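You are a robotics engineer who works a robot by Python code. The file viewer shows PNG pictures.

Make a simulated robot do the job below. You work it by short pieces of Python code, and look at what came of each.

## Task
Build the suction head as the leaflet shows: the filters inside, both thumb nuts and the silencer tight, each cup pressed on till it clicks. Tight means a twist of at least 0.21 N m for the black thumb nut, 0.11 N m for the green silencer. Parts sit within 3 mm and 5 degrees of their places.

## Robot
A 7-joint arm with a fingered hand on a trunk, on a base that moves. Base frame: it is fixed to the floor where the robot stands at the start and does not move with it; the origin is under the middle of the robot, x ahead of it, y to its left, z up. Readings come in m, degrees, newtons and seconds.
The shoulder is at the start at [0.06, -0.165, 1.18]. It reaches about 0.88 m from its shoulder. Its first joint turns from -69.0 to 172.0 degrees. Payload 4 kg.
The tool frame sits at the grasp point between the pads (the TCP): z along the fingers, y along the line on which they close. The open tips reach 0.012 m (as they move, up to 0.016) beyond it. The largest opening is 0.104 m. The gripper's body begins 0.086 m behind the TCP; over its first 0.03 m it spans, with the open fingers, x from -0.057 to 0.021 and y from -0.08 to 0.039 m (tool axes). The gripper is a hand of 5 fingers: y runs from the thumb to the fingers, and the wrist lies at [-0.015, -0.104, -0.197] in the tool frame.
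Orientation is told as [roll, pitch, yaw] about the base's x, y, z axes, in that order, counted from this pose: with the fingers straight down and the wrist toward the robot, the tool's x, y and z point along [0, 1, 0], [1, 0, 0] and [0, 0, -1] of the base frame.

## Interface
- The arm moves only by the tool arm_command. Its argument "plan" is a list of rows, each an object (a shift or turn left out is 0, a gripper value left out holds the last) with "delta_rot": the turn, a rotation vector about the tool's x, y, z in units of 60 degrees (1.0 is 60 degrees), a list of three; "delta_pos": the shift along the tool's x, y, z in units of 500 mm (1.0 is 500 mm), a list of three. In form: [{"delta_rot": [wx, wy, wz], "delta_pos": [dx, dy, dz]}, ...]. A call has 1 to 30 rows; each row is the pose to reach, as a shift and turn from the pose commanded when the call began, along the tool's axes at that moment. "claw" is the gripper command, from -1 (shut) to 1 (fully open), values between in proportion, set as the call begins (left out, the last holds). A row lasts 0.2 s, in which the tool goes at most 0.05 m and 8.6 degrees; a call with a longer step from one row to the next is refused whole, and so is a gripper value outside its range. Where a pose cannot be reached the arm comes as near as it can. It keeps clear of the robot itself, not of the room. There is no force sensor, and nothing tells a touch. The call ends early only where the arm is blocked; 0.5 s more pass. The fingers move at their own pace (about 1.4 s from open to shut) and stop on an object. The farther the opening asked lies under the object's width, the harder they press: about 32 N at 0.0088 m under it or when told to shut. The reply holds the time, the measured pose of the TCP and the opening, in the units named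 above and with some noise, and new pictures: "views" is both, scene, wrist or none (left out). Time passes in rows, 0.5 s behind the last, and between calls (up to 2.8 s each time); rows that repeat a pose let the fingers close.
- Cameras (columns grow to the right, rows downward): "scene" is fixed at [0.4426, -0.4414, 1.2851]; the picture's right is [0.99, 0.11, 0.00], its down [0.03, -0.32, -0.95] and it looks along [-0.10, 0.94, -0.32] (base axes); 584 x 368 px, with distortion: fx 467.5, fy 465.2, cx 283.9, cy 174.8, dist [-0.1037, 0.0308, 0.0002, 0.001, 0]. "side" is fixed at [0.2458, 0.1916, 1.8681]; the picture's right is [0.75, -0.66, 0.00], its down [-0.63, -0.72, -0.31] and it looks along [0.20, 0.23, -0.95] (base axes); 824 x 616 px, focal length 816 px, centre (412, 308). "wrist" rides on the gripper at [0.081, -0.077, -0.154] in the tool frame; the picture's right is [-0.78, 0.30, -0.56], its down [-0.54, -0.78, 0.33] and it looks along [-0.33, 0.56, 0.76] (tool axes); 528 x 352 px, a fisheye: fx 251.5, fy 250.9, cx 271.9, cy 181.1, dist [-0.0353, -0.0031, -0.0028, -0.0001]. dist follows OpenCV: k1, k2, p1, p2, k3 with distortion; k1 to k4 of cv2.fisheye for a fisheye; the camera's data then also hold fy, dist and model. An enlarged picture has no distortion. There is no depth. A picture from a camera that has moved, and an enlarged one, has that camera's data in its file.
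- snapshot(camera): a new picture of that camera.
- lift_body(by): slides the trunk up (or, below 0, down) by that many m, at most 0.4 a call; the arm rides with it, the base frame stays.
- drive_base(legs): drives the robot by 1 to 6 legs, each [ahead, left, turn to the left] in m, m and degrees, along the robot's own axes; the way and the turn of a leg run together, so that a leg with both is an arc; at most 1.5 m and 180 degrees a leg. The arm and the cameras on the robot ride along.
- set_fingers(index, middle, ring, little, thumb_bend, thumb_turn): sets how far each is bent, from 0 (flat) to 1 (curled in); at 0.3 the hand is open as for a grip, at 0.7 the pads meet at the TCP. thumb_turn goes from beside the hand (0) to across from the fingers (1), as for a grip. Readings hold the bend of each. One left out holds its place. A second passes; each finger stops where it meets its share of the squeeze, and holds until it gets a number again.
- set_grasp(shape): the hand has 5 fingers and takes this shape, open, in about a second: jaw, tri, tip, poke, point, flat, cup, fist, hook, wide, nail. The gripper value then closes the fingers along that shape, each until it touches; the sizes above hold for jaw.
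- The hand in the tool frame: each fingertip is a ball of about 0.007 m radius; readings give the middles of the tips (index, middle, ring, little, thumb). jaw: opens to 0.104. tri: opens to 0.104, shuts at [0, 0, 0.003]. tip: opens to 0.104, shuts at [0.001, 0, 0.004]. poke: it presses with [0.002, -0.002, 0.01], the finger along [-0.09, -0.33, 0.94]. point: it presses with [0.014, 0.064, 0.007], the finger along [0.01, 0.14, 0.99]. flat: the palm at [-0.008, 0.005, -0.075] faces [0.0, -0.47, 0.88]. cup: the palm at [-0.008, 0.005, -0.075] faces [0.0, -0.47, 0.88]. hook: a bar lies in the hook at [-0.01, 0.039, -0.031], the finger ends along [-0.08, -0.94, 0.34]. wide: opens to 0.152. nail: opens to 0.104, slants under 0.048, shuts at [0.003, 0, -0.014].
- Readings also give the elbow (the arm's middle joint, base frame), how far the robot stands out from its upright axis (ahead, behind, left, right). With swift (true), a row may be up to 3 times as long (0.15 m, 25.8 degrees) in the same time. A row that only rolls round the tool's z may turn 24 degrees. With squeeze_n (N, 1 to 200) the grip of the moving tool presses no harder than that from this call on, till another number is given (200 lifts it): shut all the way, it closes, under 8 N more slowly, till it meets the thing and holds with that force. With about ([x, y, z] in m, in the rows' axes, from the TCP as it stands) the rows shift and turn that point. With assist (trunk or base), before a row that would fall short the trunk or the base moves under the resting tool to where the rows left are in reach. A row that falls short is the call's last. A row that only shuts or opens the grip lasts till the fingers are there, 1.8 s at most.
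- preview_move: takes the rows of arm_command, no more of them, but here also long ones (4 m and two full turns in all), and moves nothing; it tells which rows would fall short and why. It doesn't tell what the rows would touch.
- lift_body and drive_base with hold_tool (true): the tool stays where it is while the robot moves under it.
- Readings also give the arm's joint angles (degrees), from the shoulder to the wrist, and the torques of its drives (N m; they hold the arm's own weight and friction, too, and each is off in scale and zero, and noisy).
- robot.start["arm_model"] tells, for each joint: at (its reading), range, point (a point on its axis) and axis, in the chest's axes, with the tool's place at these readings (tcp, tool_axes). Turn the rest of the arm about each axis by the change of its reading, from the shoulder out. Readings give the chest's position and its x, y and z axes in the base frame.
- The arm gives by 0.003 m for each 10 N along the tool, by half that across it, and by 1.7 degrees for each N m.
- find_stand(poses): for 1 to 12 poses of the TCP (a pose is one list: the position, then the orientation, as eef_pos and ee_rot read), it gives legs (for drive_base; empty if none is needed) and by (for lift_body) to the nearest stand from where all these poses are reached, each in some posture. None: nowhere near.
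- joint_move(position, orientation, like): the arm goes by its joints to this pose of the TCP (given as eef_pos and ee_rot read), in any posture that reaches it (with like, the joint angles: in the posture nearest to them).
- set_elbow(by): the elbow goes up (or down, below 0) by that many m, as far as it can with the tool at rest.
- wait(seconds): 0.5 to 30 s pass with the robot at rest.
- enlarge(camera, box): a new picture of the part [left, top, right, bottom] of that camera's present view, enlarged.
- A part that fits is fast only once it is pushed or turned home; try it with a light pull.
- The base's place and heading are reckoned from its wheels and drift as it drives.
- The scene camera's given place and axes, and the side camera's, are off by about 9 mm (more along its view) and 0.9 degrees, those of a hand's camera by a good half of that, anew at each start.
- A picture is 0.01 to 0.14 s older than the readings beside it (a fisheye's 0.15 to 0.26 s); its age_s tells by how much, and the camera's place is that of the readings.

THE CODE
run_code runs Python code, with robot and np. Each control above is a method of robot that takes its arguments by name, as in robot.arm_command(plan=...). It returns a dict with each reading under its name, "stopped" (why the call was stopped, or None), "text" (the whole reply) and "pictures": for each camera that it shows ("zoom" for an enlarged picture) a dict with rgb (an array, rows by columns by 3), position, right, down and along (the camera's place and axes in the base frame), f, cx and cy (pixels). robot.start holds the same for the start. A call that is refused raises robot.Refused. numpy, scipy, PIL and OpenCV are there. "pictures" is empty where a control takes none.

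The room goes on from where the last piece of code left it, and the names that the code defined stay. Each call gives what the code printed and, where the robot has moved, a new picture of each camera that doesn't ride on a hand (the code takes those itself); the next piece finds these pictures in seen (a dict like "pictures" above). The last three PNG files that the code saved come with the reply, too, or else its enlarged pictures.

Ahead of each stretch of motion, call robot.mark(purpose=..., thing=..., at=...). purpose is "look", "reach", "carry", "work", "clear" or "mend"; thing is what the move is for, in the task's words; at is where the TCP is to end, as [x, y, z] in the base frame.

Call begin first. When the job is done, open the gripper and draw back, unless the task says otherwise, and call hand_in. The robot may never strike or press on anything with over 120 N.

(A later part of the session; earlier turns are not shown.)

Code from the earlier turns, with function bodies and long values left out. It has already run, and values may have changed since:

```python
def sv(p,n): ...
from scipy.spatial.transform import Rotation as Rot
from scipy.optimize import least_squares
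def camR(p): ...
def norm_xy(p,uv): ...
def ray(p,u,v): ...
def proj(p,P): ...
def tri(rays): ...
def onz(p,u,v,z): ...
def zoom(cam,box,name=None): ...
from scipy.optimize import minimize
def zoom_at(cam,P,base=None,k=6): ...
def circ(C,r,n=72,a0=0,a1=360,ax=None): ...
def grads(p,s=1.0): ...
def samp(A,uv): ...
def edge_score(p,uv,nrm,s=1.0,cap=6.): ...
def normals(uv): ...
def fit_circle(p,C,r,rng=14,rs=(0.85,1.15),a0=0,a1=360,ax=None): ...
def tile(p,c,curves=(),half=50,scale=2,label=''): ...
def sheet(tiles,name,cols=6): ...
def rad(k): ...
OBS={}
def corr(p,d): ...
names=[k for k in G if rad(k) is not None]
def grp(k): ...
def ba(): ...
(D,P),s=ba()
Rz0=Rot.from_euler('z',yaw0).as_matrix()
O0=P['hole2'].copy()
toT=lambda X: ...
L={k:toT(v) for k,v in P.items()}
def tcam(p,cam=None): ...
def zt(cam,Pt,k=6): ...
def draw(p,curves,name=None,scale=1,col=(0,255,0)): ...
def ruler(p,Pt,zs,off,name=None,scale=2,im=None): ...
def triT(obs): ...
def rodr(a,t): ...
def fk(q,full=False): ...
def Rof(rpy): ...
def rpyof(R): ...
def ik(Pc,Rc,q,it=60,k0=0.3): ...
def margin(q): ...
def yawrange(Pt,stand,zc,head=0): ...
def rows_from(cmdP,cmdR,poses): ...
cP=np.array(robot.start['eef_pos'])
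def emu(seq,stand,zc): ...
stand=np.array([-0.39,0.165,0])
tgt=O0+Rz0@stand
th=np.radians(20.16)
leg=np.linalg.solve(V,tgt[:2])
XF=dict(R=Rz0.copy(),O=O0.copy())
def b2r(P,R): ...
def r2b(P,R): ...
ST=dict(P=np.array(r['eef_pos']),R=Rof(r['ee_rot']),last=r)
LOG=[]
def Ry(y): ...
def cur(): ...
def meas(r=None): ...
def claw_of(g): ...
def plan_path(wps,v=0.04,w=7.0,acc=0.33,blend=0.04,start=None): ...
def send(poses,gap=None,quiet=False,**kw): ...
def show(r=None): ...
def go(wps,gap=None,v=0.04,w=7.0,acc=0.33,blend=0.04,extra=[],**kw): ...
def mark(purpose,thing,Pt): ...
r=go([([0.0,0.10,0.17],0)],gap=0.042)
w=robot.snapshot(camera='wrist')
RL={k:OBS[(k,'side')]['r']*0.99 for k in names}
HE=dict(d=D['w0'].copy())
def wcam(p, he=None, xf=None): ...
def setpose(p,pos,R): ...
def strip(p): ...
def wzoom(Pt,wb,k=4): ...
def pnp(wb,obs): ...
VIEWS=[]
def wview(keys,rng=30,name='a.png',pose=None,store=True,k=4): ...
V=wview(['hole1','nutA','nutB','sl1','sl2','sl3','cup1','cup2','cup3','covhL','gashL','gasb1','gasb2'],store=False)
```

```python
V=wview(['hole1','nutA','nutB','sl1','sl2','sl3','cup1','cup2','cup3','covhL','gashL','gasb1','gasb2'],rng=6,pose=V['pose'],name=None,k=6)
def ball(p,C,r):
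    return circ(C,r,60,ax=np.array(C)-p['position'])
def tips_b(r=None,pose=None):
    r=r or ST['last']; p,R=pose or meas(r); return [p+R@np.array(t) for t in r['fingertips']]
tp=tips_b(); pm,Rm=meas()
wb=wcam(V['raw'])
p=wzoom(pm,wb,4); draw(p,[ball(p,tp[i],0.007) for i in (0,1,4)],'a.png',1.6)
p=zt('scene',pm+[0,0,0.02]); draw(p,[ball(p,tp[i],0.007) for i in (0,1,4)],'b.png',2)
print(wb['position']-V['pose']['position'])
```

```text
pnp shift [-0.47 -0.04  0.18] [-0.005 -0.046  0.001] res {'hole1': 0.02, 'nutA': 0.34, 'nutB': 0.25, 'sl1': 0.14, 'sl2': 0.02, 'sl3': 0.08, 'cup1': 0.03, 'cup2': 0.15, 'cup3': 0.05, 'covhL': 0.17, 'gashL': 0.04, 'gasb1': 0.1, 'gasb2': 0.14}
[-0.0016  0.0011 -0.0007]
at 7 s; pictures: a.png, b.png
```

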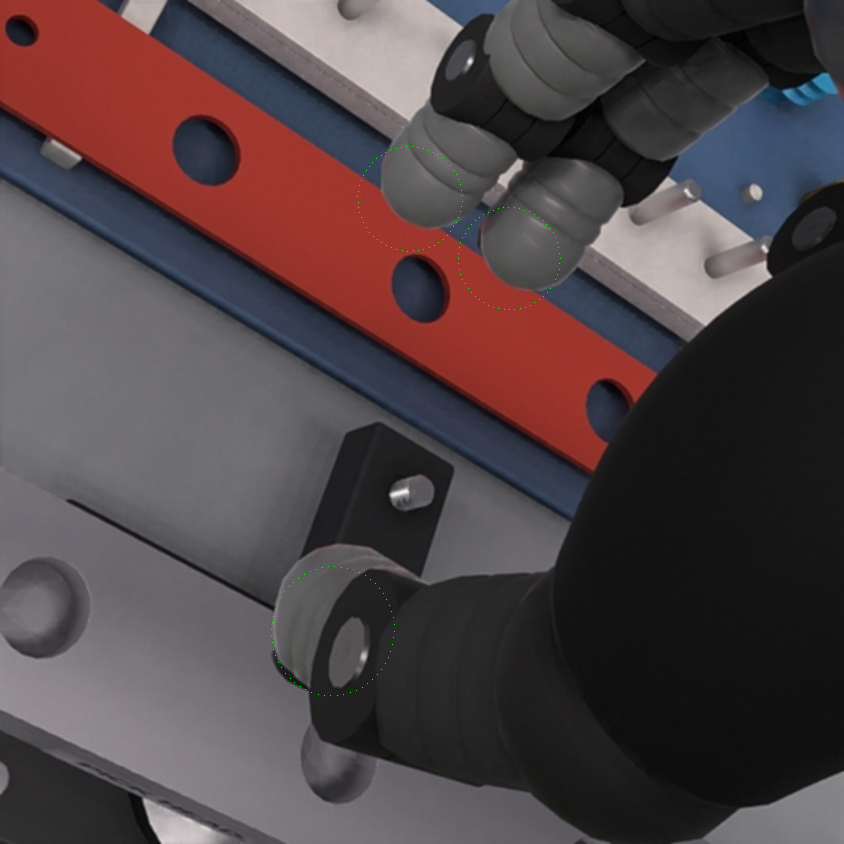

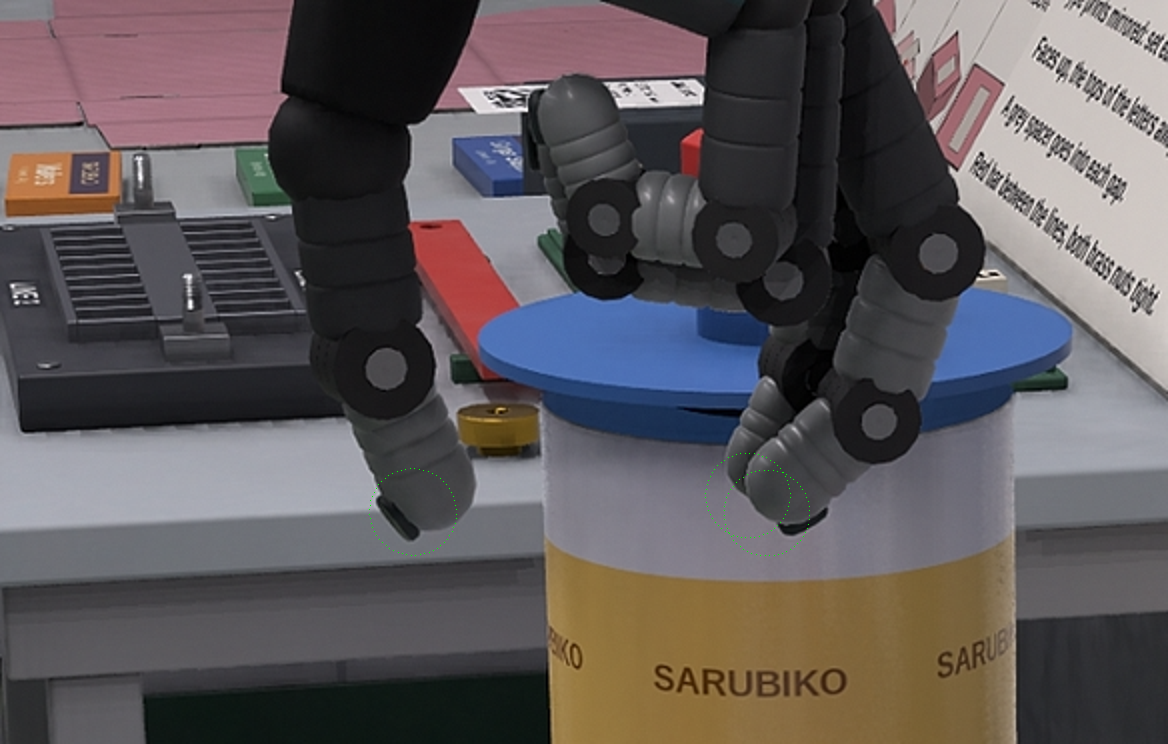

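```python
pw=wzoom(pm,V['pose'],4); ps=zt('scene',pm+[0,0,0.02])
def fit_ball(p,c0,r0,a0,a1,fixr=True):
    a=np.radians(np.linspace(a0,a1,50)); d=np.stack([np.cos(a),np.sin(a)],1)
    f=lambda x:-edge_score(p,x[:2]+d*(r0 if fixr else x[2]),d,1.0)
    best=min(((f(np.array([c0[0]+i,c0[1]+j,r0])),i,j) for i in range(-3,4) for j in range(-3,4)))
    x0=np.array([c0[0]+best[1],c0[1]+best[2],r0])
    x=minimize(f,x0,method='Nelder-Mead',options=dict(initial_simplex=x0+np.vstack([np.zeros(3),np.eye(3)*0.8]))).x
    return x[:2],x[2],x[:2]+d*(r0 if fixr else x[2])
T=[];res={}
for nm,p,c0,r0,a0,a1 in [('mw',pw,(533/1.6,236/1.6),32,50,220),('iw',pw,(433/1.6,176/1.6),32,50,220),('ms',ps,(787/2,487/2),20,100,230),('ts',ps,(432/2,487/2),21,-20,100)]:
    c,rr,uv=fit_ball(p,c0,r0,a0,a1,False); res[nm]=(p,c,rr); T.append(tile(p,c,[uv,c],half=45,scale=3,label=nm))
    print(nm,c,rr, rr/p['f']*((pm-p['position'])@p['along']))
sheet(T,'a.png',4)
def rs(d):
    out=[]
    for nm,i in (('mw',1),('iw',0),('ms',1),('ts',4)):
        p,c,_=res[nm]; o,dd=ray(p,*c); out+=list(np.cross(tp[i]+d-o,dd)*1000)
    return np.array(out)
s=least_squares(rs,np.zeros(3)); print(s.x*1000,rs(s.x)); dtip=s.x
```

```text
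mw [338.9467 142.037 ] 30.301423190731683 0.0059887372987342
iw [276.6601 102.2036] 31.063953756549196 0.00613944293431415
ms [391.8994 240.2647] 20.061971118339237 0.006556370393956215
ts [214.4977 241.8304] 22.66829106936774 0.007408131113942501
[ 3.077  -0.4374  5.1177] [-0.1144 -0.145   0.0032 -0.0001 -0.3957  0.1807  0.176   0.011   0.1798 -0.5047  0.1196  0.2842]
at 7 s; pictures: a.png
```

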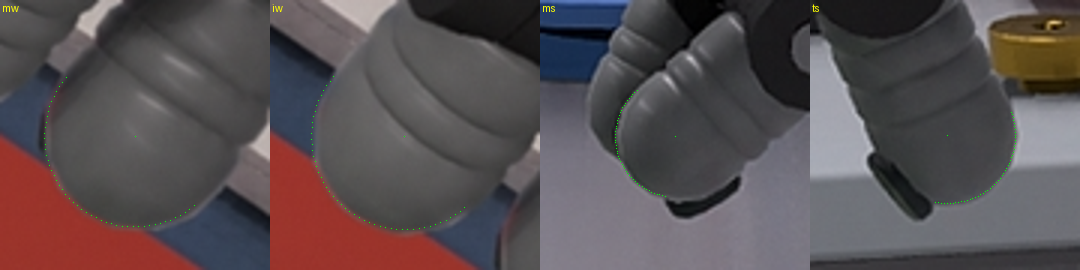

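```python
TIPC=[dict(read=VIEWS[0]['read'],pts={i:tp[i]+dtip for i in (0,1,4)})]
XF0=dict(R=Rz0.copy(),O=O0.copy())
def calib(show=True,use=None):
    use=use or VIEWS; n=len(use)
    def un(x): return dict(R=XF0['R']@Rot.from_rotvec(x[3:6]).as_matrix(),O=XF0['O']+XF0['R']@x[:3]),x[6:12]
    def res(x):
        xf,he=un(x); out=[]
        for j,V in enumerate(use):
            nz=x[12+6*j:18+6*j]
            q=wcam(V['raw'],he,xf); tcp=xf['R'].T@(np.array(V['read']['eef_pos'])-xf['O'])
            dR=Rot.from_rotvec(nz[3:]).as_matrix(); pos=tcp+nz[:3]+dR@(q['position']-tcp); R=camR(q)@dR.T
            for X,xy in V['obs']:
                v=R@(X-pos); out+=list((v[:2]/v[2]-xy)*v[2]/np.sqrt(1+xy@xy)/0.00012)
            out+=list(nz[:3]/0.0002)+list(nz[3:]/np.radians(0.07))
        for Tc in TIPC:
            rd=Tc['read']; Rr=Rof(rd['ee_rot'])
            for i,X in Tc['pts'].items():
                out+=list((xf['R'].T@(np.array(rd['eef_pos'])+Rr@np.array(rd['fingertips'][i])-xf['O'])-X)/0.0008)
        out+=list(x[:3]/0.01)+list(x[3:6]/np.radians([0.15,0.15,0.5]))+list(x[6:9]/0.004)+list((x[9:12]-D['w0'][3:])/np.radians(0.3))
        return np.array(out)
    s=least_squares(res,np.zeros(12+6*n),x_scale=0.001,loss='soft_l1',f_scale=2)
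    xf,he=un(s.x); XF.update(xf); HE['d']=he
    if show:
        print('XF',np.round(s.x[:3]*1000,2),np.round(np.degrees(s.x[3:6]),3),'HE',np.round(he[:3]*1000,2),np.round(np.degrees(he[3:]),3))
        for j in range(n): nz=s.x[12+6*j:18+6*j]; print(' view',j,np.round(nz[:3]*1000,2),np.round(np.degrees(nz[3:]),3))
calib()
print(cur())
mark('reach','filter',L['f3']+[0,0,-0.002])
r=go([(L['f3']+[0,0,0.085],0),(L['f3']+[0,0,0.035],0)],blend=0.05)
w=robot.snapshot(camera='wrist'); sv(w['pictures']['wrist'],'a.png')
```

```text
XF [-3.37  0.55 -5.05] [ 0.019  0.004 -0.166] HE [-2.74  3.52  6.75] [0.342 0.116 0.129]
 view 0 [-0.   -0.   -0.02] [-0.005 -0.001  0.004]
(array([0.0031, 0.0995, 0.175 ]), array([[-0.0029,  1.    ,  0.0001],
       [ 1.    ,  0.0029, -0.0003],
       [-0.0003,  0.0001, -1.    ]]))
t10.4 cmd [ 176.5 -206.    -2. ] [0. 0. 0.] meas-cmd [-0.7 -1.5 -0.1] [ 0.28 -0.    0.11] gap 0.0423 q [105.1, 73.9, -120.8, 99.3, 69.5, -40.7, 36.4] chest z 1.181
at 10 s; pictures: scene, side, a.png
```

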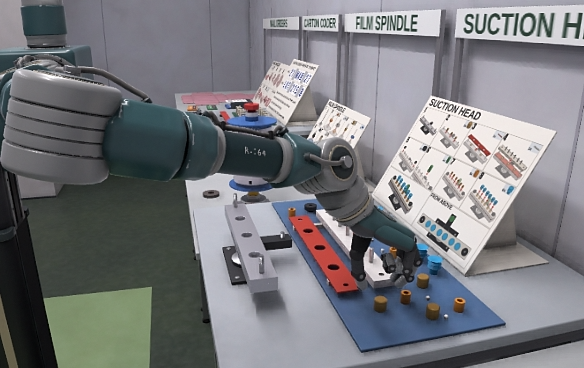

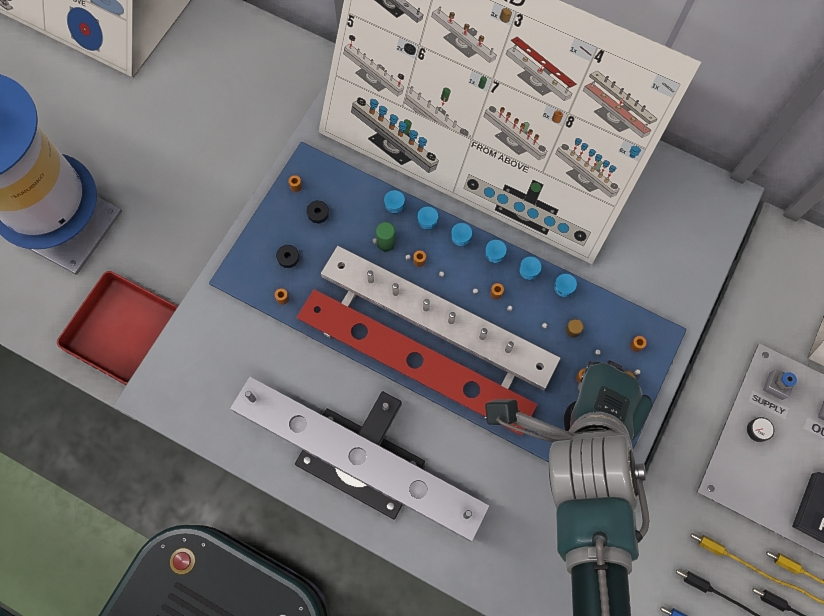

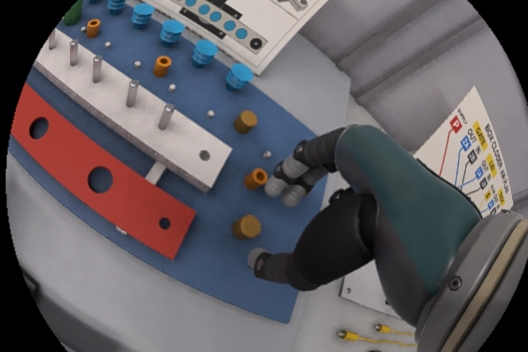

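```python
print(ST['last']['text']); print(w.keys())
V=wview(['gasb3','gashR','covhR','f1','f3','sl4','cup5','cup6','cup4'],rng=14,k=4)
calib()
print(V['raw']['position'], meas(), cur())
pm,Rm=meas(); tp=tips_b()
p=wzoom(pm,V['pose'],3); draw(p,[ball(p,tp[i],0.0065) for i in (0,1,4)]+[circ(L['f3'],0.01)],'b.png',1.6)
p=zt('scene',pm+[0,0,-0.01]); draw(p,[ball(p,tp[i],0.0065) for i in (0,1,4)]+[circ(L['f3'],0.01)],'c.png',1.5)
```

```text
time: 10.4
eef_pos: [0.5238, 0.194, 0.9095]
ee_rot: [0.3, 0.0, 20.1]
finger_gap: 0.0423
shape: tri
bend: [0.54, 0.54, 0.95, 0.96, 0.53, 1.0]
fingertips: [[0.0091, 0.0275, 0.0049], [-0.0077, 0.0278, 0.004], [-0.025, -0.0074, -0.0564], [-0.0367, -0.0079, -0.0616], [0.0002, -0.029, 0.0026]]
joint angles: [105.1, 73.9, -120.8, 99.3, 69.5, -40.7, 36.4]
joint torques: [10.91, -3.24, 6.96, 0.41, -0.48, 0.48, 0.01]
elbow: [0.194, -0.0516, 1.1999]
joints allow a turn about the tool's z of: [170.0, -170.0]
trunk travel left (down, up): [-0.675, 0.235]
robot x, y, heading: [-0.1327, 0.3468, 19.7]
stands out: [0.629, 0.24, 0.24, 0.56]
chest position: [-0.1301, 0.3447, 1.181]
chest axes: [[0.9398, 0.3417, -0.0021], [-0.3416, 0.9398, 0.0038], [0.0033, -0.0029, 1.0]]
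dict_keys(['stopped', 'text', 'taken', 'pictures'])
pnp shift [ 0.91  0.94 -2.41] [ 0.063 -0.094 -0.072] res {'gasb3': 0.07, 'gashR': 0.03, 'covhR': 0.04, 'f1': 0.11, 'f3': 0.06, 'sl4': 0.06, 'cup5': 0.06, 'cup6': 0.09, 'cup4': 0.06}
XF [-2.94  1.05 -5.38] [0.207 0.044 0.146] HE [-2.07  3.57  5.97] [0.201 0.358 0.244]
 view 0 [ 0.13 -0.19 -0.19] [-0.035  0.039  0.043]
 view 1 [-0.13  0.18  0.18] [ 0.041 -0.036 -0.025]
[0.4222 0.2431 1.0637] (array([ 0.1743, -0.2089, -0.0009]), array([[ 0.0036,  1.    ,  0.0008],
       [ 1.    , -0.0036,  0.0016],
       [ 0.0016,  0.0008, -1.    ]])) (array([ 0.175 , -0.2075, -0.0009]), array([[ 0.0054,  1.    ,  0.0007],
       [ 1.    , -0.0054, -0.0033],
       [-0.0033,  0.0007, -1.    ]]))
at 10 s; pictures: a.png, b.png, c.png
```

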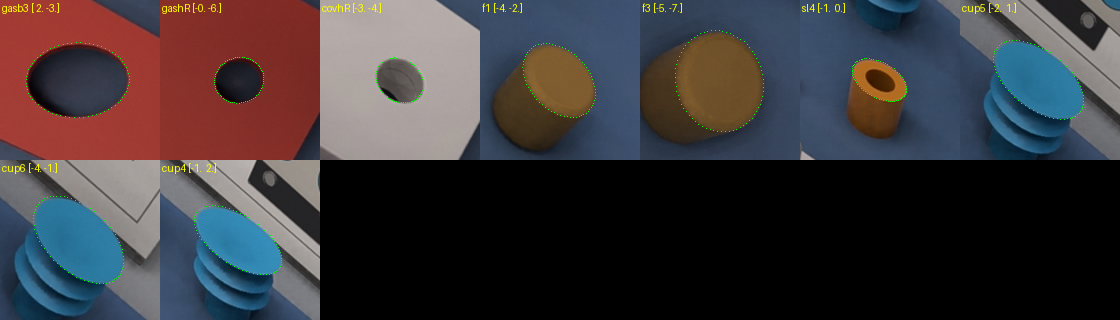

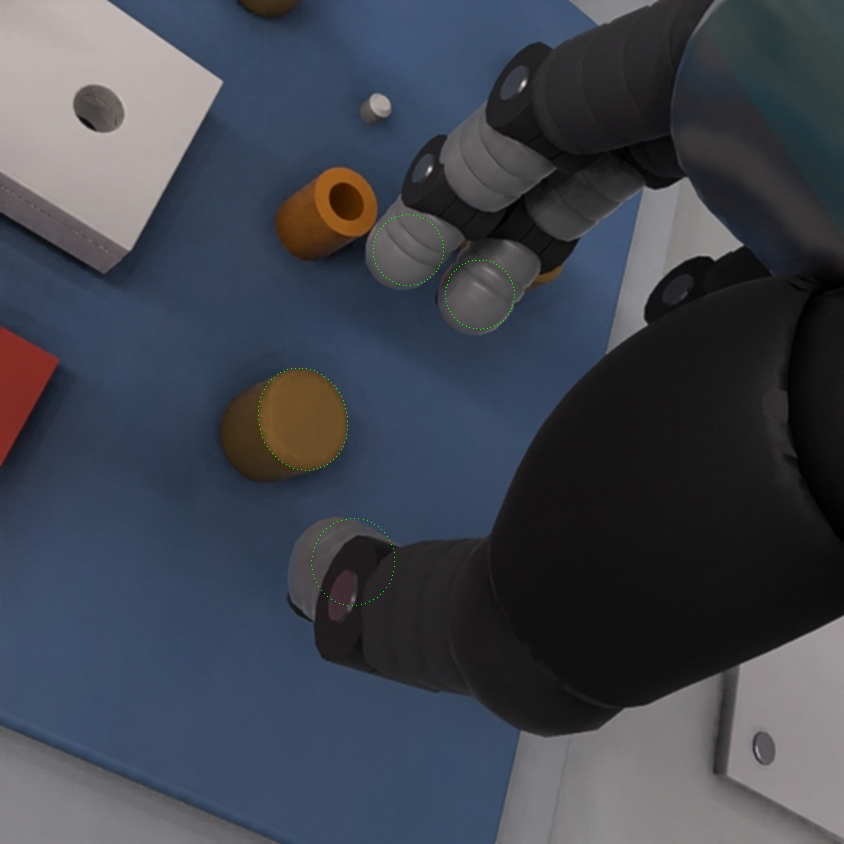

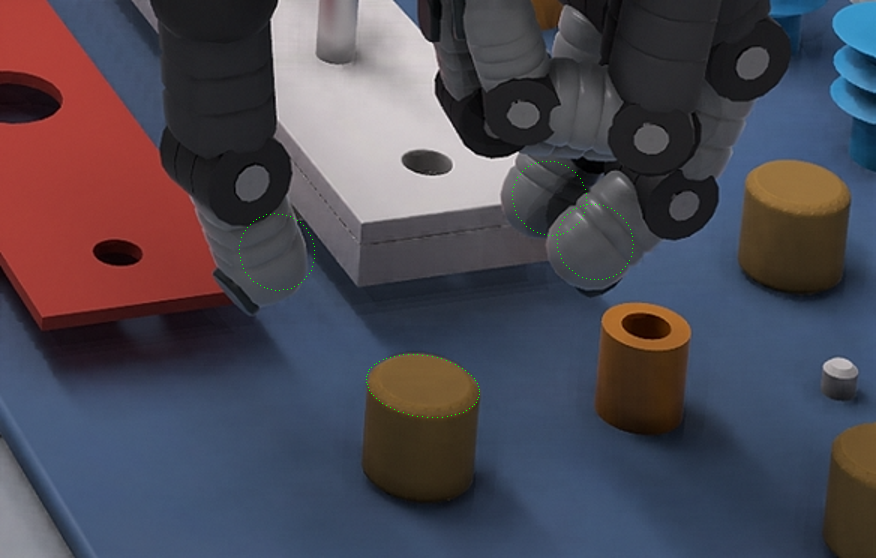

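```python
PAIRS=[(robot.start['eef_pos'],robot.start['ee_rot'],strip(robot.start['pictures']['wrist']))]
def orth(R): U,_,Vt=np.linalg.svd(R); return U@Vt
CT={}
def upd_ct():
    Rs=Rot.from_matrix([orth(camR(c))@Rof(e) for p,e,c in PAIRS]); CT['R']=Rs.mean().as_matrix()
    ts=np.array([CT['R'].T@orth(camR(c))@(c['position']-np.array(p)) for p,e,c in PAIRS]); CT['t']=ts.mean(0); return ts
print(upd_ct(),CT)
def tool_from_cam(c):
    R=orth(camR(c)).T@CT['R']; return c['position']-R@CT['t'],R
def rest():
    c=robot.snapshot(camera='wrist')['pictures']['wrist']; return r2b(*tool_from_cam(c))
def fixreads():
    for V_ in VIEWS:
        p,R=tool_from_cam(V_['raw']); V_['read']['eef_pos']=p; V_['read']['ee_rot']=rpyof(R)
for V_ in VIEWS: print(V_['read']['eef_pos'],V_['read']['ee_rot'],tool_from_cam(V_['raw'])[0],rpyof(tool_from_cam(V_['raw'])[1]))
for i in range(3): print(rest()[0]*1000)
fixreads()
pm,Rm=rest(); tp=tips_b(pose=(pm,Rm))
pw=wzoom(pm,VIEWS[1]['pose'],4); ps=zt('scene',pm+[0,0,-0.01])
T=[];res={}
for nm,p,i,r0,a0,a1 in [('mw',pw,1,31,50,220),('iw',pw,0,31,50,220),('ms',ps,1,27,100,230),('is',ps,0,27,120,230),('ts',ps,4,30,-20,100)]:
    c,rr,uv=fit_ball(p,proj(p,tp[i])[0],r0,a0,a1,False); res[nm]=(p,c,rr,i); T.append(tile(p,c,[uv,c,proj(p,tp[i])],half=45,scale=2.5,label=nm))
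    print(nm,c-proj(p,tp[i])[0],rr, rr/p['f']*((tp[i]-p['position'])@p['along']))
sheet(T,'a.png',5)
def rs(d):
    out=[]
    for nm,(p,c,_,i) in res.items():
        o,dd=ray(p,*c); out+=list(np.cross(tp[i]+d-o,dd)*1000)
    return np.array(out)
s=least_squares(rs,np.zeros(3)); print(s.x*1000,rs(s.x))
TIPC.append(dict(read=VIEWS[1]['read'],pts={i:tp[i]+s.x for i in (0,1,4)}))
calib(); pm,Rm=rest(); print(pm,rpyof(Rm),cur()[0],rpyof(cur()[1]))
```

```text
[[ 0.081  -0.0774 -0.1554]] {'R': array([[-0.7751,  0.2923, -0.5602],
       [-0.5339, -0.7771,  0.3332],
       [-0.338 ,  0.5573,  0.7584]]), 't': array([ 0.081 , -0.0774, -0.1554])}
[0.2568, 0.4232, 1.0873] [0.2, 0.0, 20.1] [0.2565 0.4242 1.087 ] [ 0.3336  0.0143 20.2671]
[0.5238, 0.194, 0.9095] [0.3, 0.0, 20.1] [0.5223 0.1947 0.9077] [ 0.3152  0.1482 20.3609]
[ 173.1281 -207.7137   -2.7579]
[ 173.1281 -207.7137   -2.7579]
[ 173.1281 -207.7137   -2.7579]
mw [ 8.022  -1.9899] 33.36328531107549 0.007278501132732942
iw [ 6.7297 -2.1575] 32.59830219612731 0.006933006813535354
ms [ 2.6595 -1.6719] 28.483832306374083 0.007541375236199197
is [ 1.8051 -5.5087] 27.494496725247725 0.0074400127268762824
ts [-5.4318 -1.0755] 31.69074514414683 0.00831811548656195
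[-0.1817 -0.6207  1.4956] [-0.2112 -0.5765  0.1845  0.0073 -0.4519  0.2132 -0.5086  0.007  -0.4214  0.4142 -0.3465 -0.179  -0.4187  1.05    1.2957]
XF [-2.84  1.93 -6.2 ] [0.239 0.059 0.141] HE [-3.1   3.34  6.44] [0.203 0.383 0.229]
 view 0 [ 0.15 -0.23 -0.14] [-0.034  0.03   0.043]
 view 1 [-0.15  0.22  0.12] [ 0.039 -0.028 -0.025]
[ 0.173  -0.2086 -0.0018] [0.0756 0.0902 0.0596] [ 0.1749 -0.2083  0.0001] [-0.2205 -0.0553 -0.3065]
at 10 s; pictures: a.png
```

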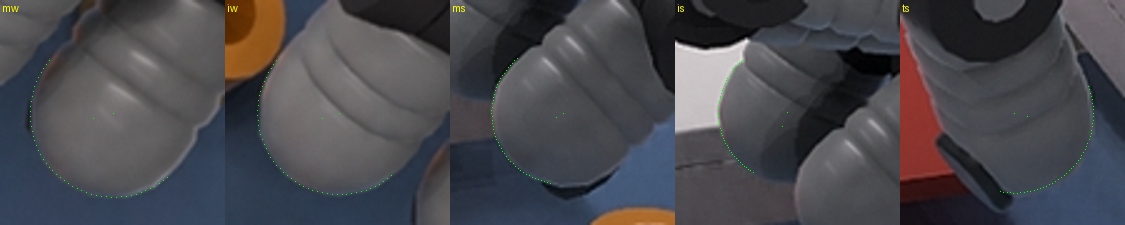

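```python
_send=send
def send(poses,gap=None,quiet=False,**kw):
    kw.setdefault('views','wrist')
    r=_send(poses,gap,True,**kw)
    c=strip(r['pictures']['wrist']); PAIRS.append((r['eef_pos'],r['ee_rot'],c)); ST['pic']=r['pictures']['wrist']
    if not quiet:
        show(); pr,Rr=r2b(*tool_from_cam(c)); pc,Rc=cur()
        print('    cam-derived - cmd',np.round((pr-pc)*1000,1),np.round(np.degrees(Rot.from_matrix(Rr@Rc.T).as_rotvec()),2))
    return r
def err_now():
    pr,Rr=rest(); pc,Rc=cur(); return pr-pc,Rr@Rc.T
e,eR=err_now()
tg=np.array([L['f3'][0]-0.001,L['f3'][1]-0.0005,-0.0375])
r=go([(tg-e,eR.T@Ry(0))],v=0.02)
print('rest',rest()[0]*1000,tg*1000)
```

```text
t11.6 cmd [ 177.3 -206.3  -35.6] [-0.3 -0.1 -0.4] meas-cmd [-0.6 -0.2  1.5] [0.26 0.09 0.17] gap 0.0423 q [99.2, 71.9, -120.1, 97.1, 65.4, -36.4, 40.2] chest z 1.1826
    cam-derived - cmd [-0.6 -0.1 -1.3] [0.33 0.14 0.26]
rest [ 176.7627 -206.3673  -36.8894] [ 175.5113 -206.515   -37.5   ]
at 12 s; pictures: scene, side
```

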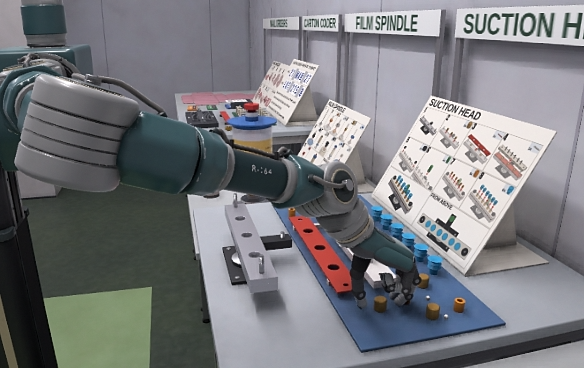

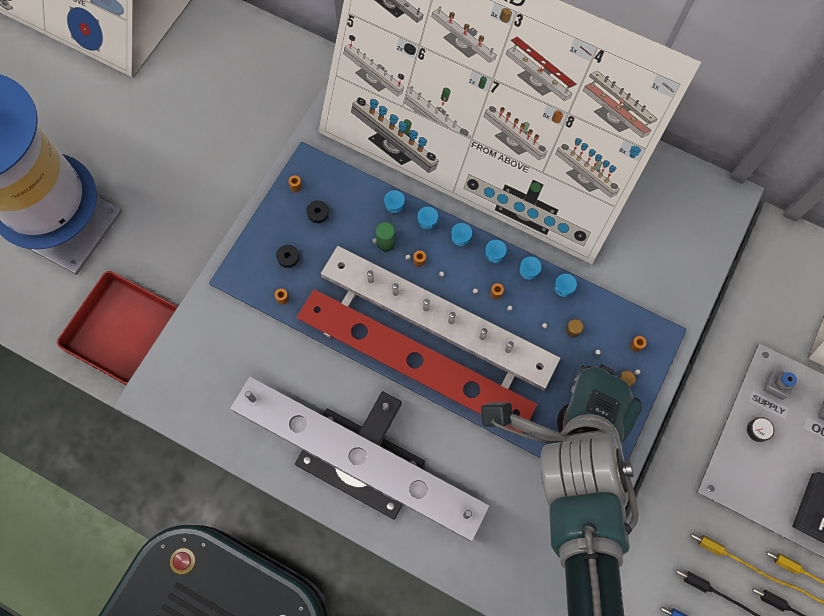

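```python
print('rest',rest()[0]*1000,tg*1000); print(ST['last']['text'])
V=wview(['gasb3','gashR','covhR','f1','f3','sl4','cup5','cup6','cup4'],rng=10,k=4,name=None); fixreads()
calib()
pm,Rm=rest(); tp=tips_b(pose=(pm,Rm)); print(pm*1000,rpyof(Rm))
p=wzoom(pm,V['pose'],3); draw(p,[ball(p,tp[i],0.007) for i in (0,1,4)]+[circ(L['f3'],0.01)],'b.png',1.4)
p=zt('scene',pm+[0,0,-0.0]); draw(p,[ball(p,tp[i],0.007) for i in (0,1,4)]+[circ(L['f3'],0.01)],'c.png',1.5)
```

```text
rest [ 176.7627 -206.3673  -36.8894] [ 175.5113 -206.515   -37.5   ]
time: 11.6
eef_pos: [0.525, 0.1981, 0.8754]
ee_rot: [0.2, 0.0, 20.1]
finger_gap: 0.0423
shape: tri
bend: [0.54, 0.54, 0.95, 0.96, 0.53, 1.0]
fingertips: [[0.0091, 0.0275, 0.0049], [-0.0077, 0.0278, 0.004], [-0.025, -0.0074, -0.0564], [-0.0367, -0.0079, -0.0616], [0.0002, -0.029, 0.0026]]
joint angles: [99.2, 71.9, -120.1, 97.1, 65.4, -36.4, 40.2]
joint torques: [11.34, -1.57, 6.75, 0.56, -0.47, 0.52, 0.01]
elbow: [0.2022, -0.0423, 1.1943]
joints allow a turn about the tool's z of: [170.0, -10.0]
trunk travel left (down, up): [-0.675, 0.235]
robot x, y, heading: [-0.1327, 0.3468, 19.7]
stands out: [0.633, 0.24, 0.24, 0.556]
chest position: [-0.1299, 0.3449, 1.1826]
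chest axes: [[0.9398, 0.3416, -0.0022], [-0.3416, 0.9398, 0.0038], [0.0034, -0.0028, 1.0]]
pnp shift [-0.06 -0.33 -3.14] [ 0.034 -0.009  0.028] res {'gasb3': 0.3, 'gashR': 0.04, 'covhR': 0.05, 'f1': 0.12, 'f3': 0.06, 'sl4': 0.06, 'cup5': 0.11, 'cup6': 0.12, 'cup4': 0.17}
XF [-2.8   1.93 -6.24] [0.27  0.019 0.167] HE [-3.22  3.28  5.66] [0.156 0.376 0.236]
 view 0 [ 0.32 -0.51 -0.35] [-0.05   0.072  0.024]
 view 1 [ 0.11 -0.04 -0.14] [-0.015  0.002 -0.061]
 view 2 [-0.8   0.73  1.29] [ 0.076 -0.075  0.054]
[ 176.6068 -206.4668  -36.8622] [-0.001   0.0365 -0.1277]
at 12 s; pictures: b.png, c.png
```

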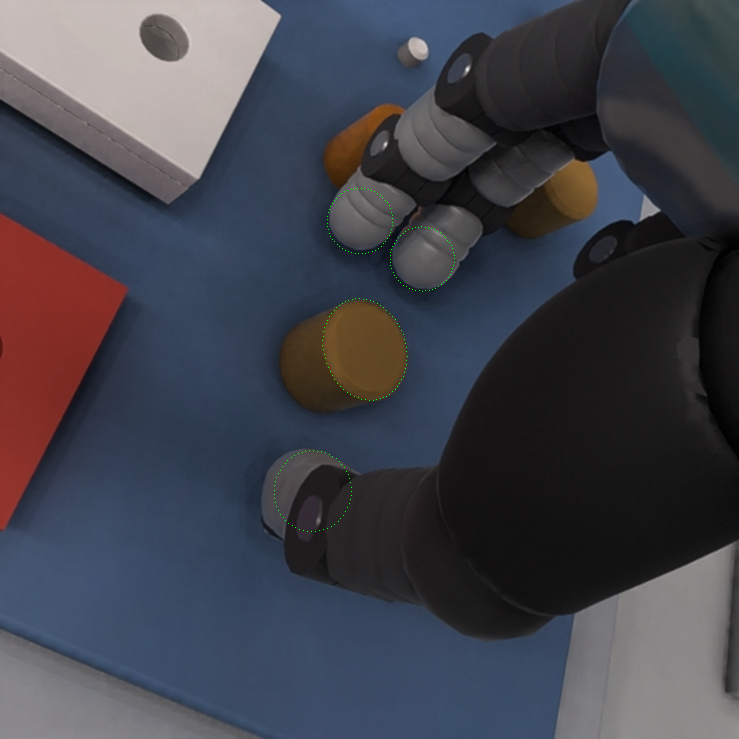

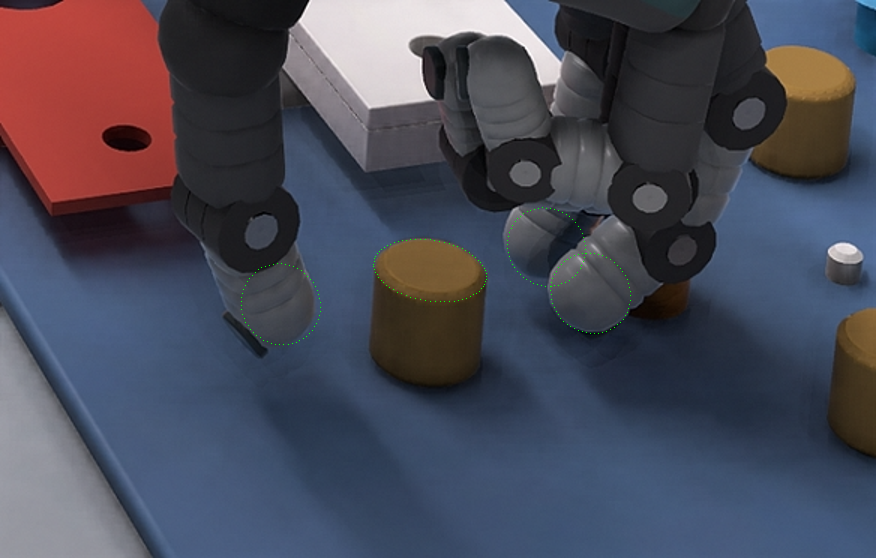

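```python
def fk_read(rd):
    p,R=fk(np.radians(rd['joint angles'])); C=orth(np.array(rd['chest axes']).T); return np.array(rd['chest position'])+C@p,C@R
for rd in [robot.start]+[l[2] for l in LOG]:
    p,R=fk_read(rd); print('fk-eef',np.round((p-rd['eef_pos'])*1000,1),np.round(rpyof(R),2),rd['ee_rot'])
def true_tool(V,he=None):
    # tool pose in bench from PnP pose, through given-camera correction
    he=HE['d'] if he is None else he; q=V['pose']; Rg=Rot.from_rotvec(he[3:]).as_matrix().T@camR(q); pos=q['position']-Rg.T@he[:3]
    R=Rg.T@CT['R']; return pos-R@CT['t'],R
for V_,l in zip(VIEWS,LOG):
    pt,Rt=true_tool(V_); print('true',np.round(pt*1000,1),np.round(rpyof(Rt),2),'| eef-true',np.round((meas(l[2])[0]-pt)*1000,1),'cam-true',np.round((r2b(*tool_from_cam(V_['raw']))[0]-pt)*1000,1),'cmd-true',np.round((r2b(l[0],l[1])[0]-pt)*1000,1),'fk-true',np.round((r2b(*fk_read(l[2]))[0]-pt)*1000,1))
p=zt('scene',L['sl5']); im=draw(p,[circ(L['sl5'],0.008),circ(L['sl5']-[0,0,0.018],0.008)],None,3); c=proj(p,L['sl5'])[0]*3; im.crop((c[0]-300,c[1]-250,c[0]+300,c[1]+250)).save('a.png')
p=wzoom(L['sl5'],V['pose'],6); draw(p,[circ(L['sl5'],0.008),circ(L['sl5']-[0,0,0.018],0.008)],'b.png',1.2)
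```

```text
fk-eef [-1.3  0.1  0.6] [-0.05 -0.04 -0.03] [0.1, 0.2, 0.1]
fk-eef [-0.8 -1.2  1.4] [ 0.13 -0.21 20.12] [0.2, 0.0, 20.1]
fk-eef [-1.9 -0.  -0. ] [ 0.15 -0.14 20.23] [0.3, 0.0, 20.1]
fk-eef [-0.1 -0.6  0.5] [ 0.18 -0.18 20.08] [0.2, 0.0, 20.1]
true [  3.6  98.5 174.9] [ 0.11 -0.03  0.01] | eef-true [-0.4  0.1  1.5] cam-true [-0.3  1.1  1.2] cmd-true [-0.6  0.4  0.9] fk-true [-1.6 -0.7  2.8]
true [ 173.1 -208.7   -2.1] [ 0.05  0.09 -0.03] | eef-true [ 1.  -1.2  2.2] cam-true [-0.2  0.1  0.3] cmd-true [1.7 0.3 2.2] fk-true [-0.8 -0.5  2.1]
true [ 175.5 -205.6  -35. ] [-0.01  0.07 -0.13] | eef-true [ 1.2 -1.   1. ] cam-true [ 1.1 -0.8 -1.9] cmd-true [ 1.7 -0.8 -0.6] fk-true [ 0.9 -1.6  1.5]
at 12 s; pictures: a.png, b.png
```

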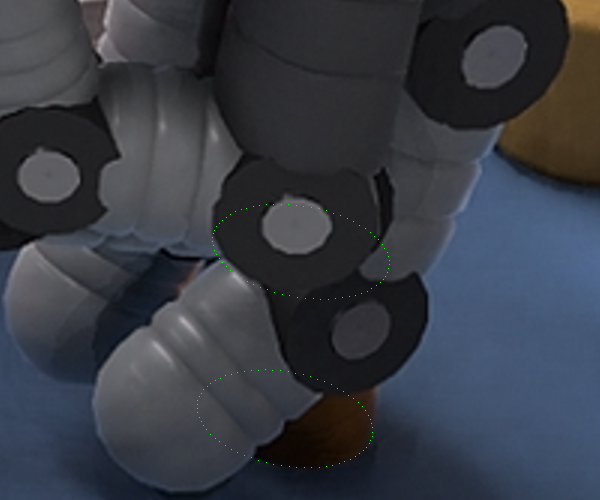

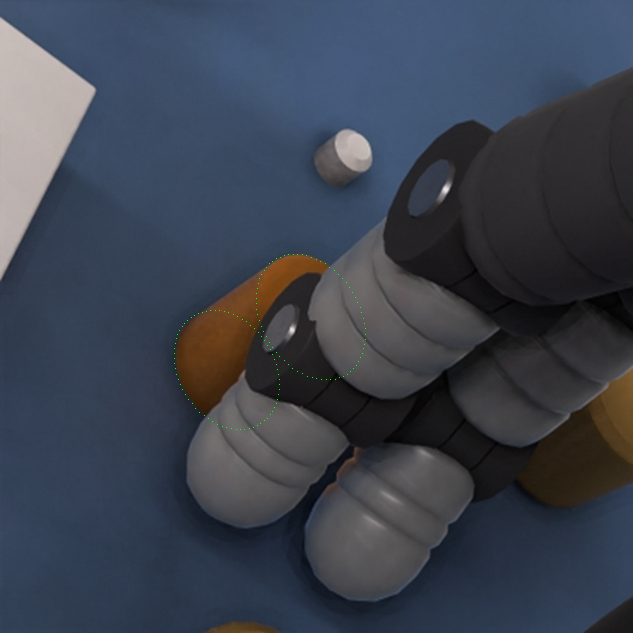

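```python
def grip(gap,sq=None,**kw):
    if sq is not None: kw['squeeze_n']=sq
    r=send([cur()],gap,quiet=True,**kw); print('t%.1f gap'%r['time'],r['finger_gap'],'bend',r['bend'],'tips',[np.round(np.array(r['fingertips'][i])*1000,1).tolist() for i in (0,1,4)]); return r
r=grip(0.0,12)
```

```text
t13.5 gap 0.0126 bend [0.69, 0.66, 0.98, 0.99, 0.64, 1.0] tips [[7.6, 8.1, 4.5], [-8.9, 13.2, 3.6], [-0.1, -15.2, 3.3]]
at 13 s; pictures: scene, side
```

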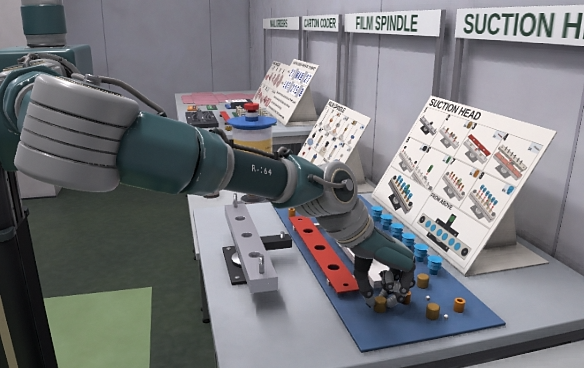

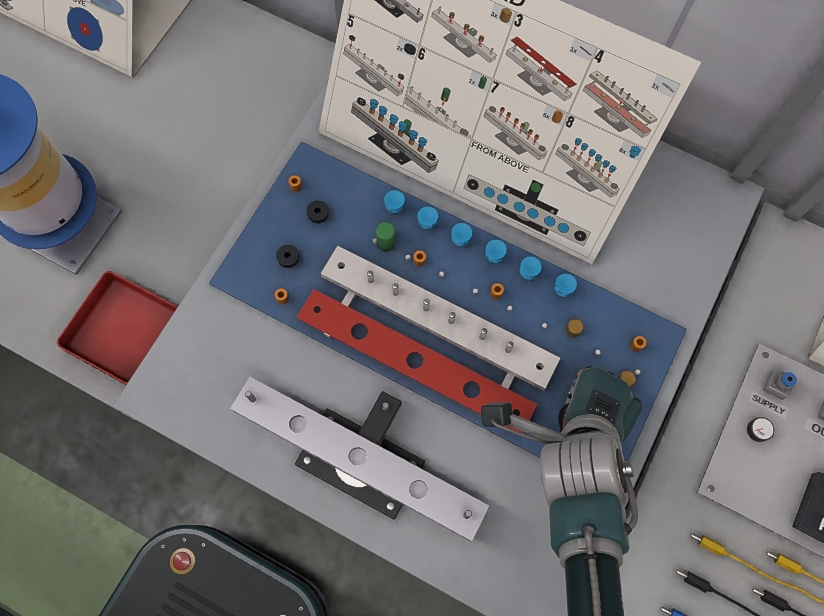

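```python
V=wview(['gasb3','gashR','covhR','f1','sl4','cup5','cup6','cup4'],rng=12,k=4,name=None)
pm,Rm=true_tool(V); print(pm*1000,rpyof(Rm),meas()[0]*1000); tp=tips_b(pose=(pm,Rm))
p=wzoom(pm,V['pose'],5); draw(p,[ball(p,tp[i],0.007) for i in (0,1,4)]+[circ(L['f3'],0.01),circ(L['f3']-[0,0,0.0175],0.01)],'b.png',1.4)
p=zt('scene',pm+[0,0,-0.0]); draw(p,[ball(p,tp[i],0.007) for i in (0,1,4)]+[circ(L['f3'],0.01),circ(L['f3']-[0,0,0.0175],0.01)],'c.png',1.5)
```

```text
pnp shift [-0.95  0.55  0.32] [-0.151  0.021  0.014] res {'gasb3': 0.04, 'gashR': 0.02, 'covhR': 0.06, 'f1': 0.03, 'sl4': 0.05, 'cup5': 0.05, 'cup6': 0.04, 'cup4': 0.04}
[ 176.3003 -205.8401  -37.4913] [ 0.0504 -0.1123 -0.0205] [ 176.4487 -206.539   -33.7178]
at 13 s; pictures: b.png, c.png
```

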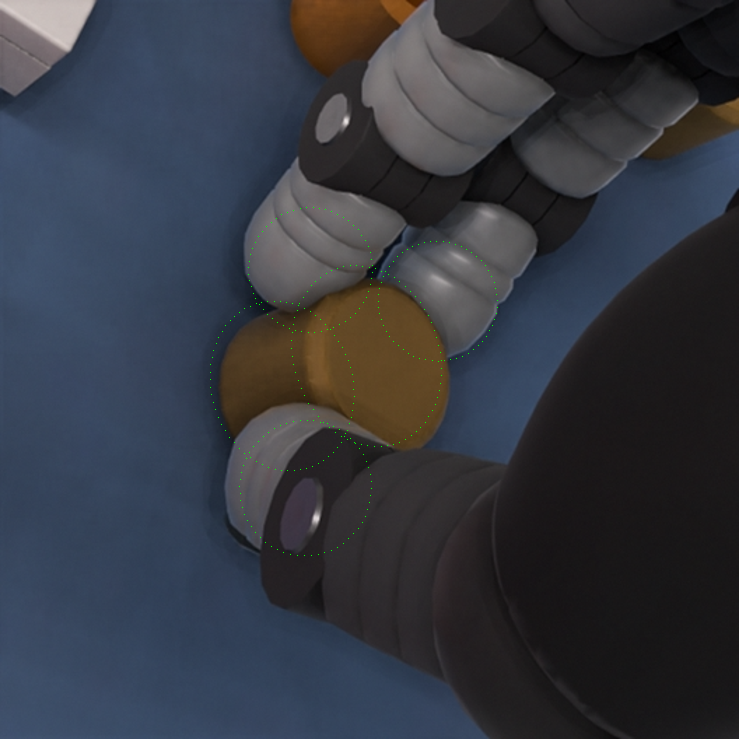

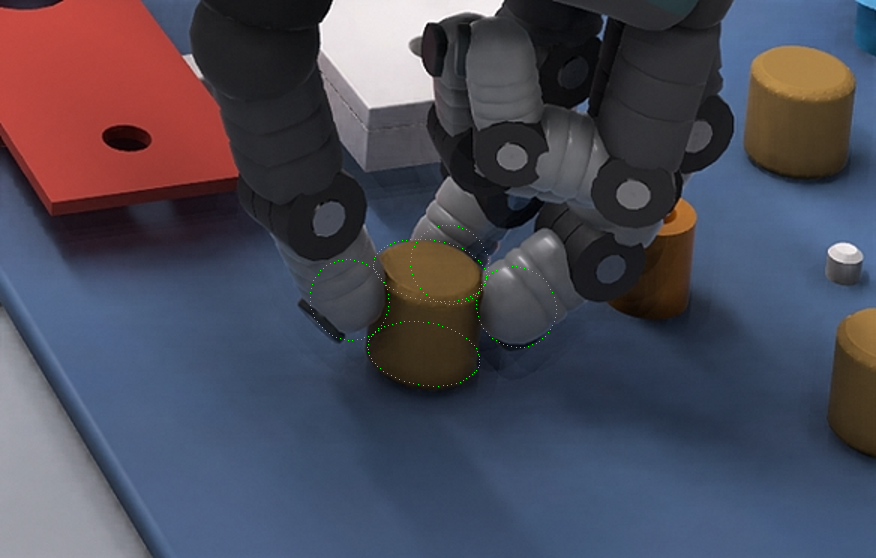

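```python
VIEWS[:]=[VIEWS[-1]]; fixreads(); TIPC[:]=[]
# keep the hand-eye shift found from the fingertips as a prior
HE0=HE['d'].copy(); HE0[3:]=D['w0'][3:]*0.5+HE['d'][3:]*0.5
def calib(show=True,use=None,sp=0.0005):
    use=use or VIEWS; n=len(use)
    def un(x): return dict(R=XF0['R']@Rot.from_rotvec(x[3:6]).as_matrix(),O=XF0['O']+XF0['R']@x[:3]),x[6:12]
    def res(x):
        xf,he=un(x); out=[]
        for j,V in enumerate(use):
            q=wcam(V['raw'],he,xf); tcp=xf['R'].T@(np.array(V['read']['eef_pos'])-xf['O'])
            dR=camR(V['pose']).T@camR(q); dp=V['pose']['position']+dR@(tcp-q['position'])-tcp
            out+=list(dp/sp)+list(Rot.from_matrix(dR).as_rotvec()/np.radians(0.1))
        out+=list(x[:3]/0.01)+list(x[3:6]/np.radians([0.1,0.1,0.5]))+list((x[6:9]-HE0[:3])/0.0008)+list((x[9:12]-HE0[3:])/np.radians(0.2))
        return np.array(out)
    s=least_squares(res,np.zeros(12),x_scale=0.001,loss='soft_l1',f_scale=2)
    xf,he=un(s.x); XF.update(xf); HE['d']=he
    if show:
        print('XF',np.round(s.x[:3]*1000,2),np.round(np.degrees(s.x[3:6]),3),'HE',np.round(he[:3]*1000,2),np.round(np.degrees(he[3:]),3))
        e=res(s.x)[:6*n].reshape(n,6)
        for j in range(max(0,n-show*6),n): print(' view',j,np.round(e[j,:3]*sp*1000,2),np.round(e[j,3:]*0.1,3))
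calib()
pt,Rt=true_tool(V); print(pt*1000,cur()[0]*1000)
_go=go
def go(wps,gap=None,hold=0,**kw):
    return _go(wps,gap,extra=[(np.array(wps[-1][0],float),Ry(wps[-1][1]))]*hold,**kw)
mark('carry','filter',[0,-0.08,0.012])
c0=cur()[0]
r=go([(c0+[0,0,0.085],0),([0,-0.0785,0.06],0),([0,-0.0785,0.026],0)],hold=1,acc=0.25,blend=0.05)
```

```text
XF [-1.73  1.59 -5.83] [ 0.025  0.015 -0.087] HE [-3.19  3.26  5.64] [0.221 0.143 0.18 ]
 view 0 [ 0.   -0.    0.01] [-0.023 -0.013  0.003]
[ 176.2661 -205.1809  -37.8868] [ 177.0262 -205.1018  -36.871 ]
t16.1 cmd [ -0.  -78.5  26. ] [0. 0. 0.] meas-cmd [-0.7 -1.5  0.1] [ 0.18 -0.02  0.03] gap 0.0121 q [100.7, 88.0, -112.9, 143.5, 46.5, -63.9, 66.1] chest z 1.1826
    cam-derived - cmd [-1.  -1.2 -1.6] [0.26 0.03 0.23]
at 16 s; pictures: scene, side
```

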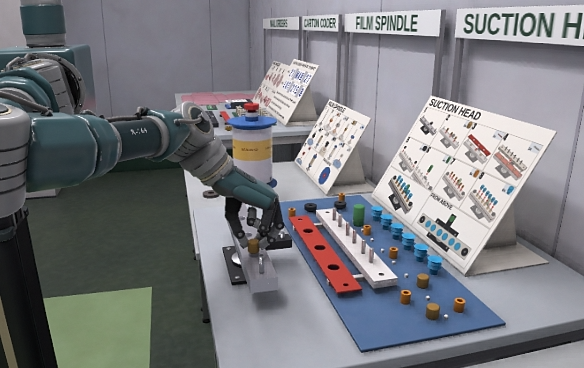

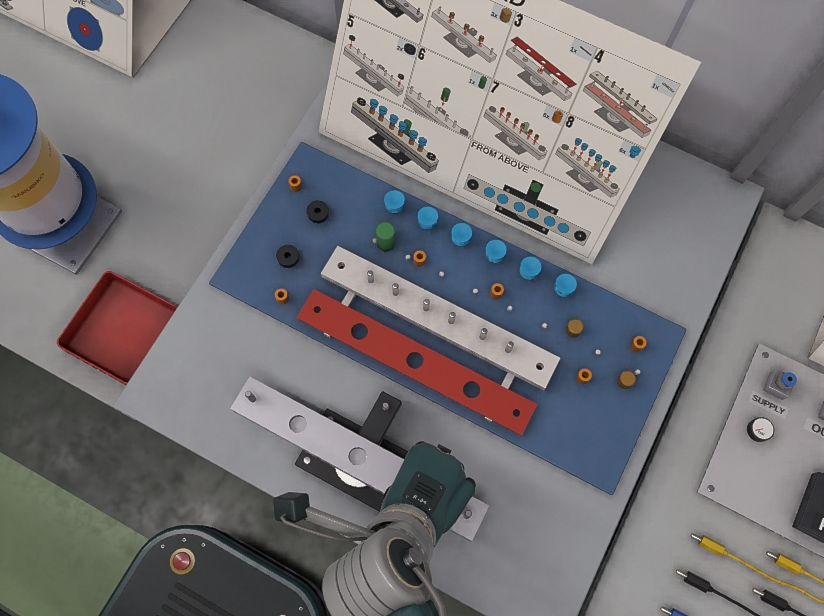

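```python
w=robot.snapshot(camera='wrist'); sv(w['pictures']['wrist'],'a.png')
pm,Rm=rest(); print(pm*1000,rpyof(Rm))
p=wzoom(pm+[0,0,-0.015],wcam(strip(w['pictures']['wrist'])),5); draw(p,[circ(L['hole3'],0.0105)],'b.png',1.4)
p=zt('scene',pm+[0,0,-0.005]); draw(p,[circ(L['hole3'],0.0105)],'c.png',1.5)
```

```text
[ -0.9843 -79.7263  24.4353] [0.2564 0.0246 0.2292]
at 16 s; pictures: a.png, b.png, c.png
```

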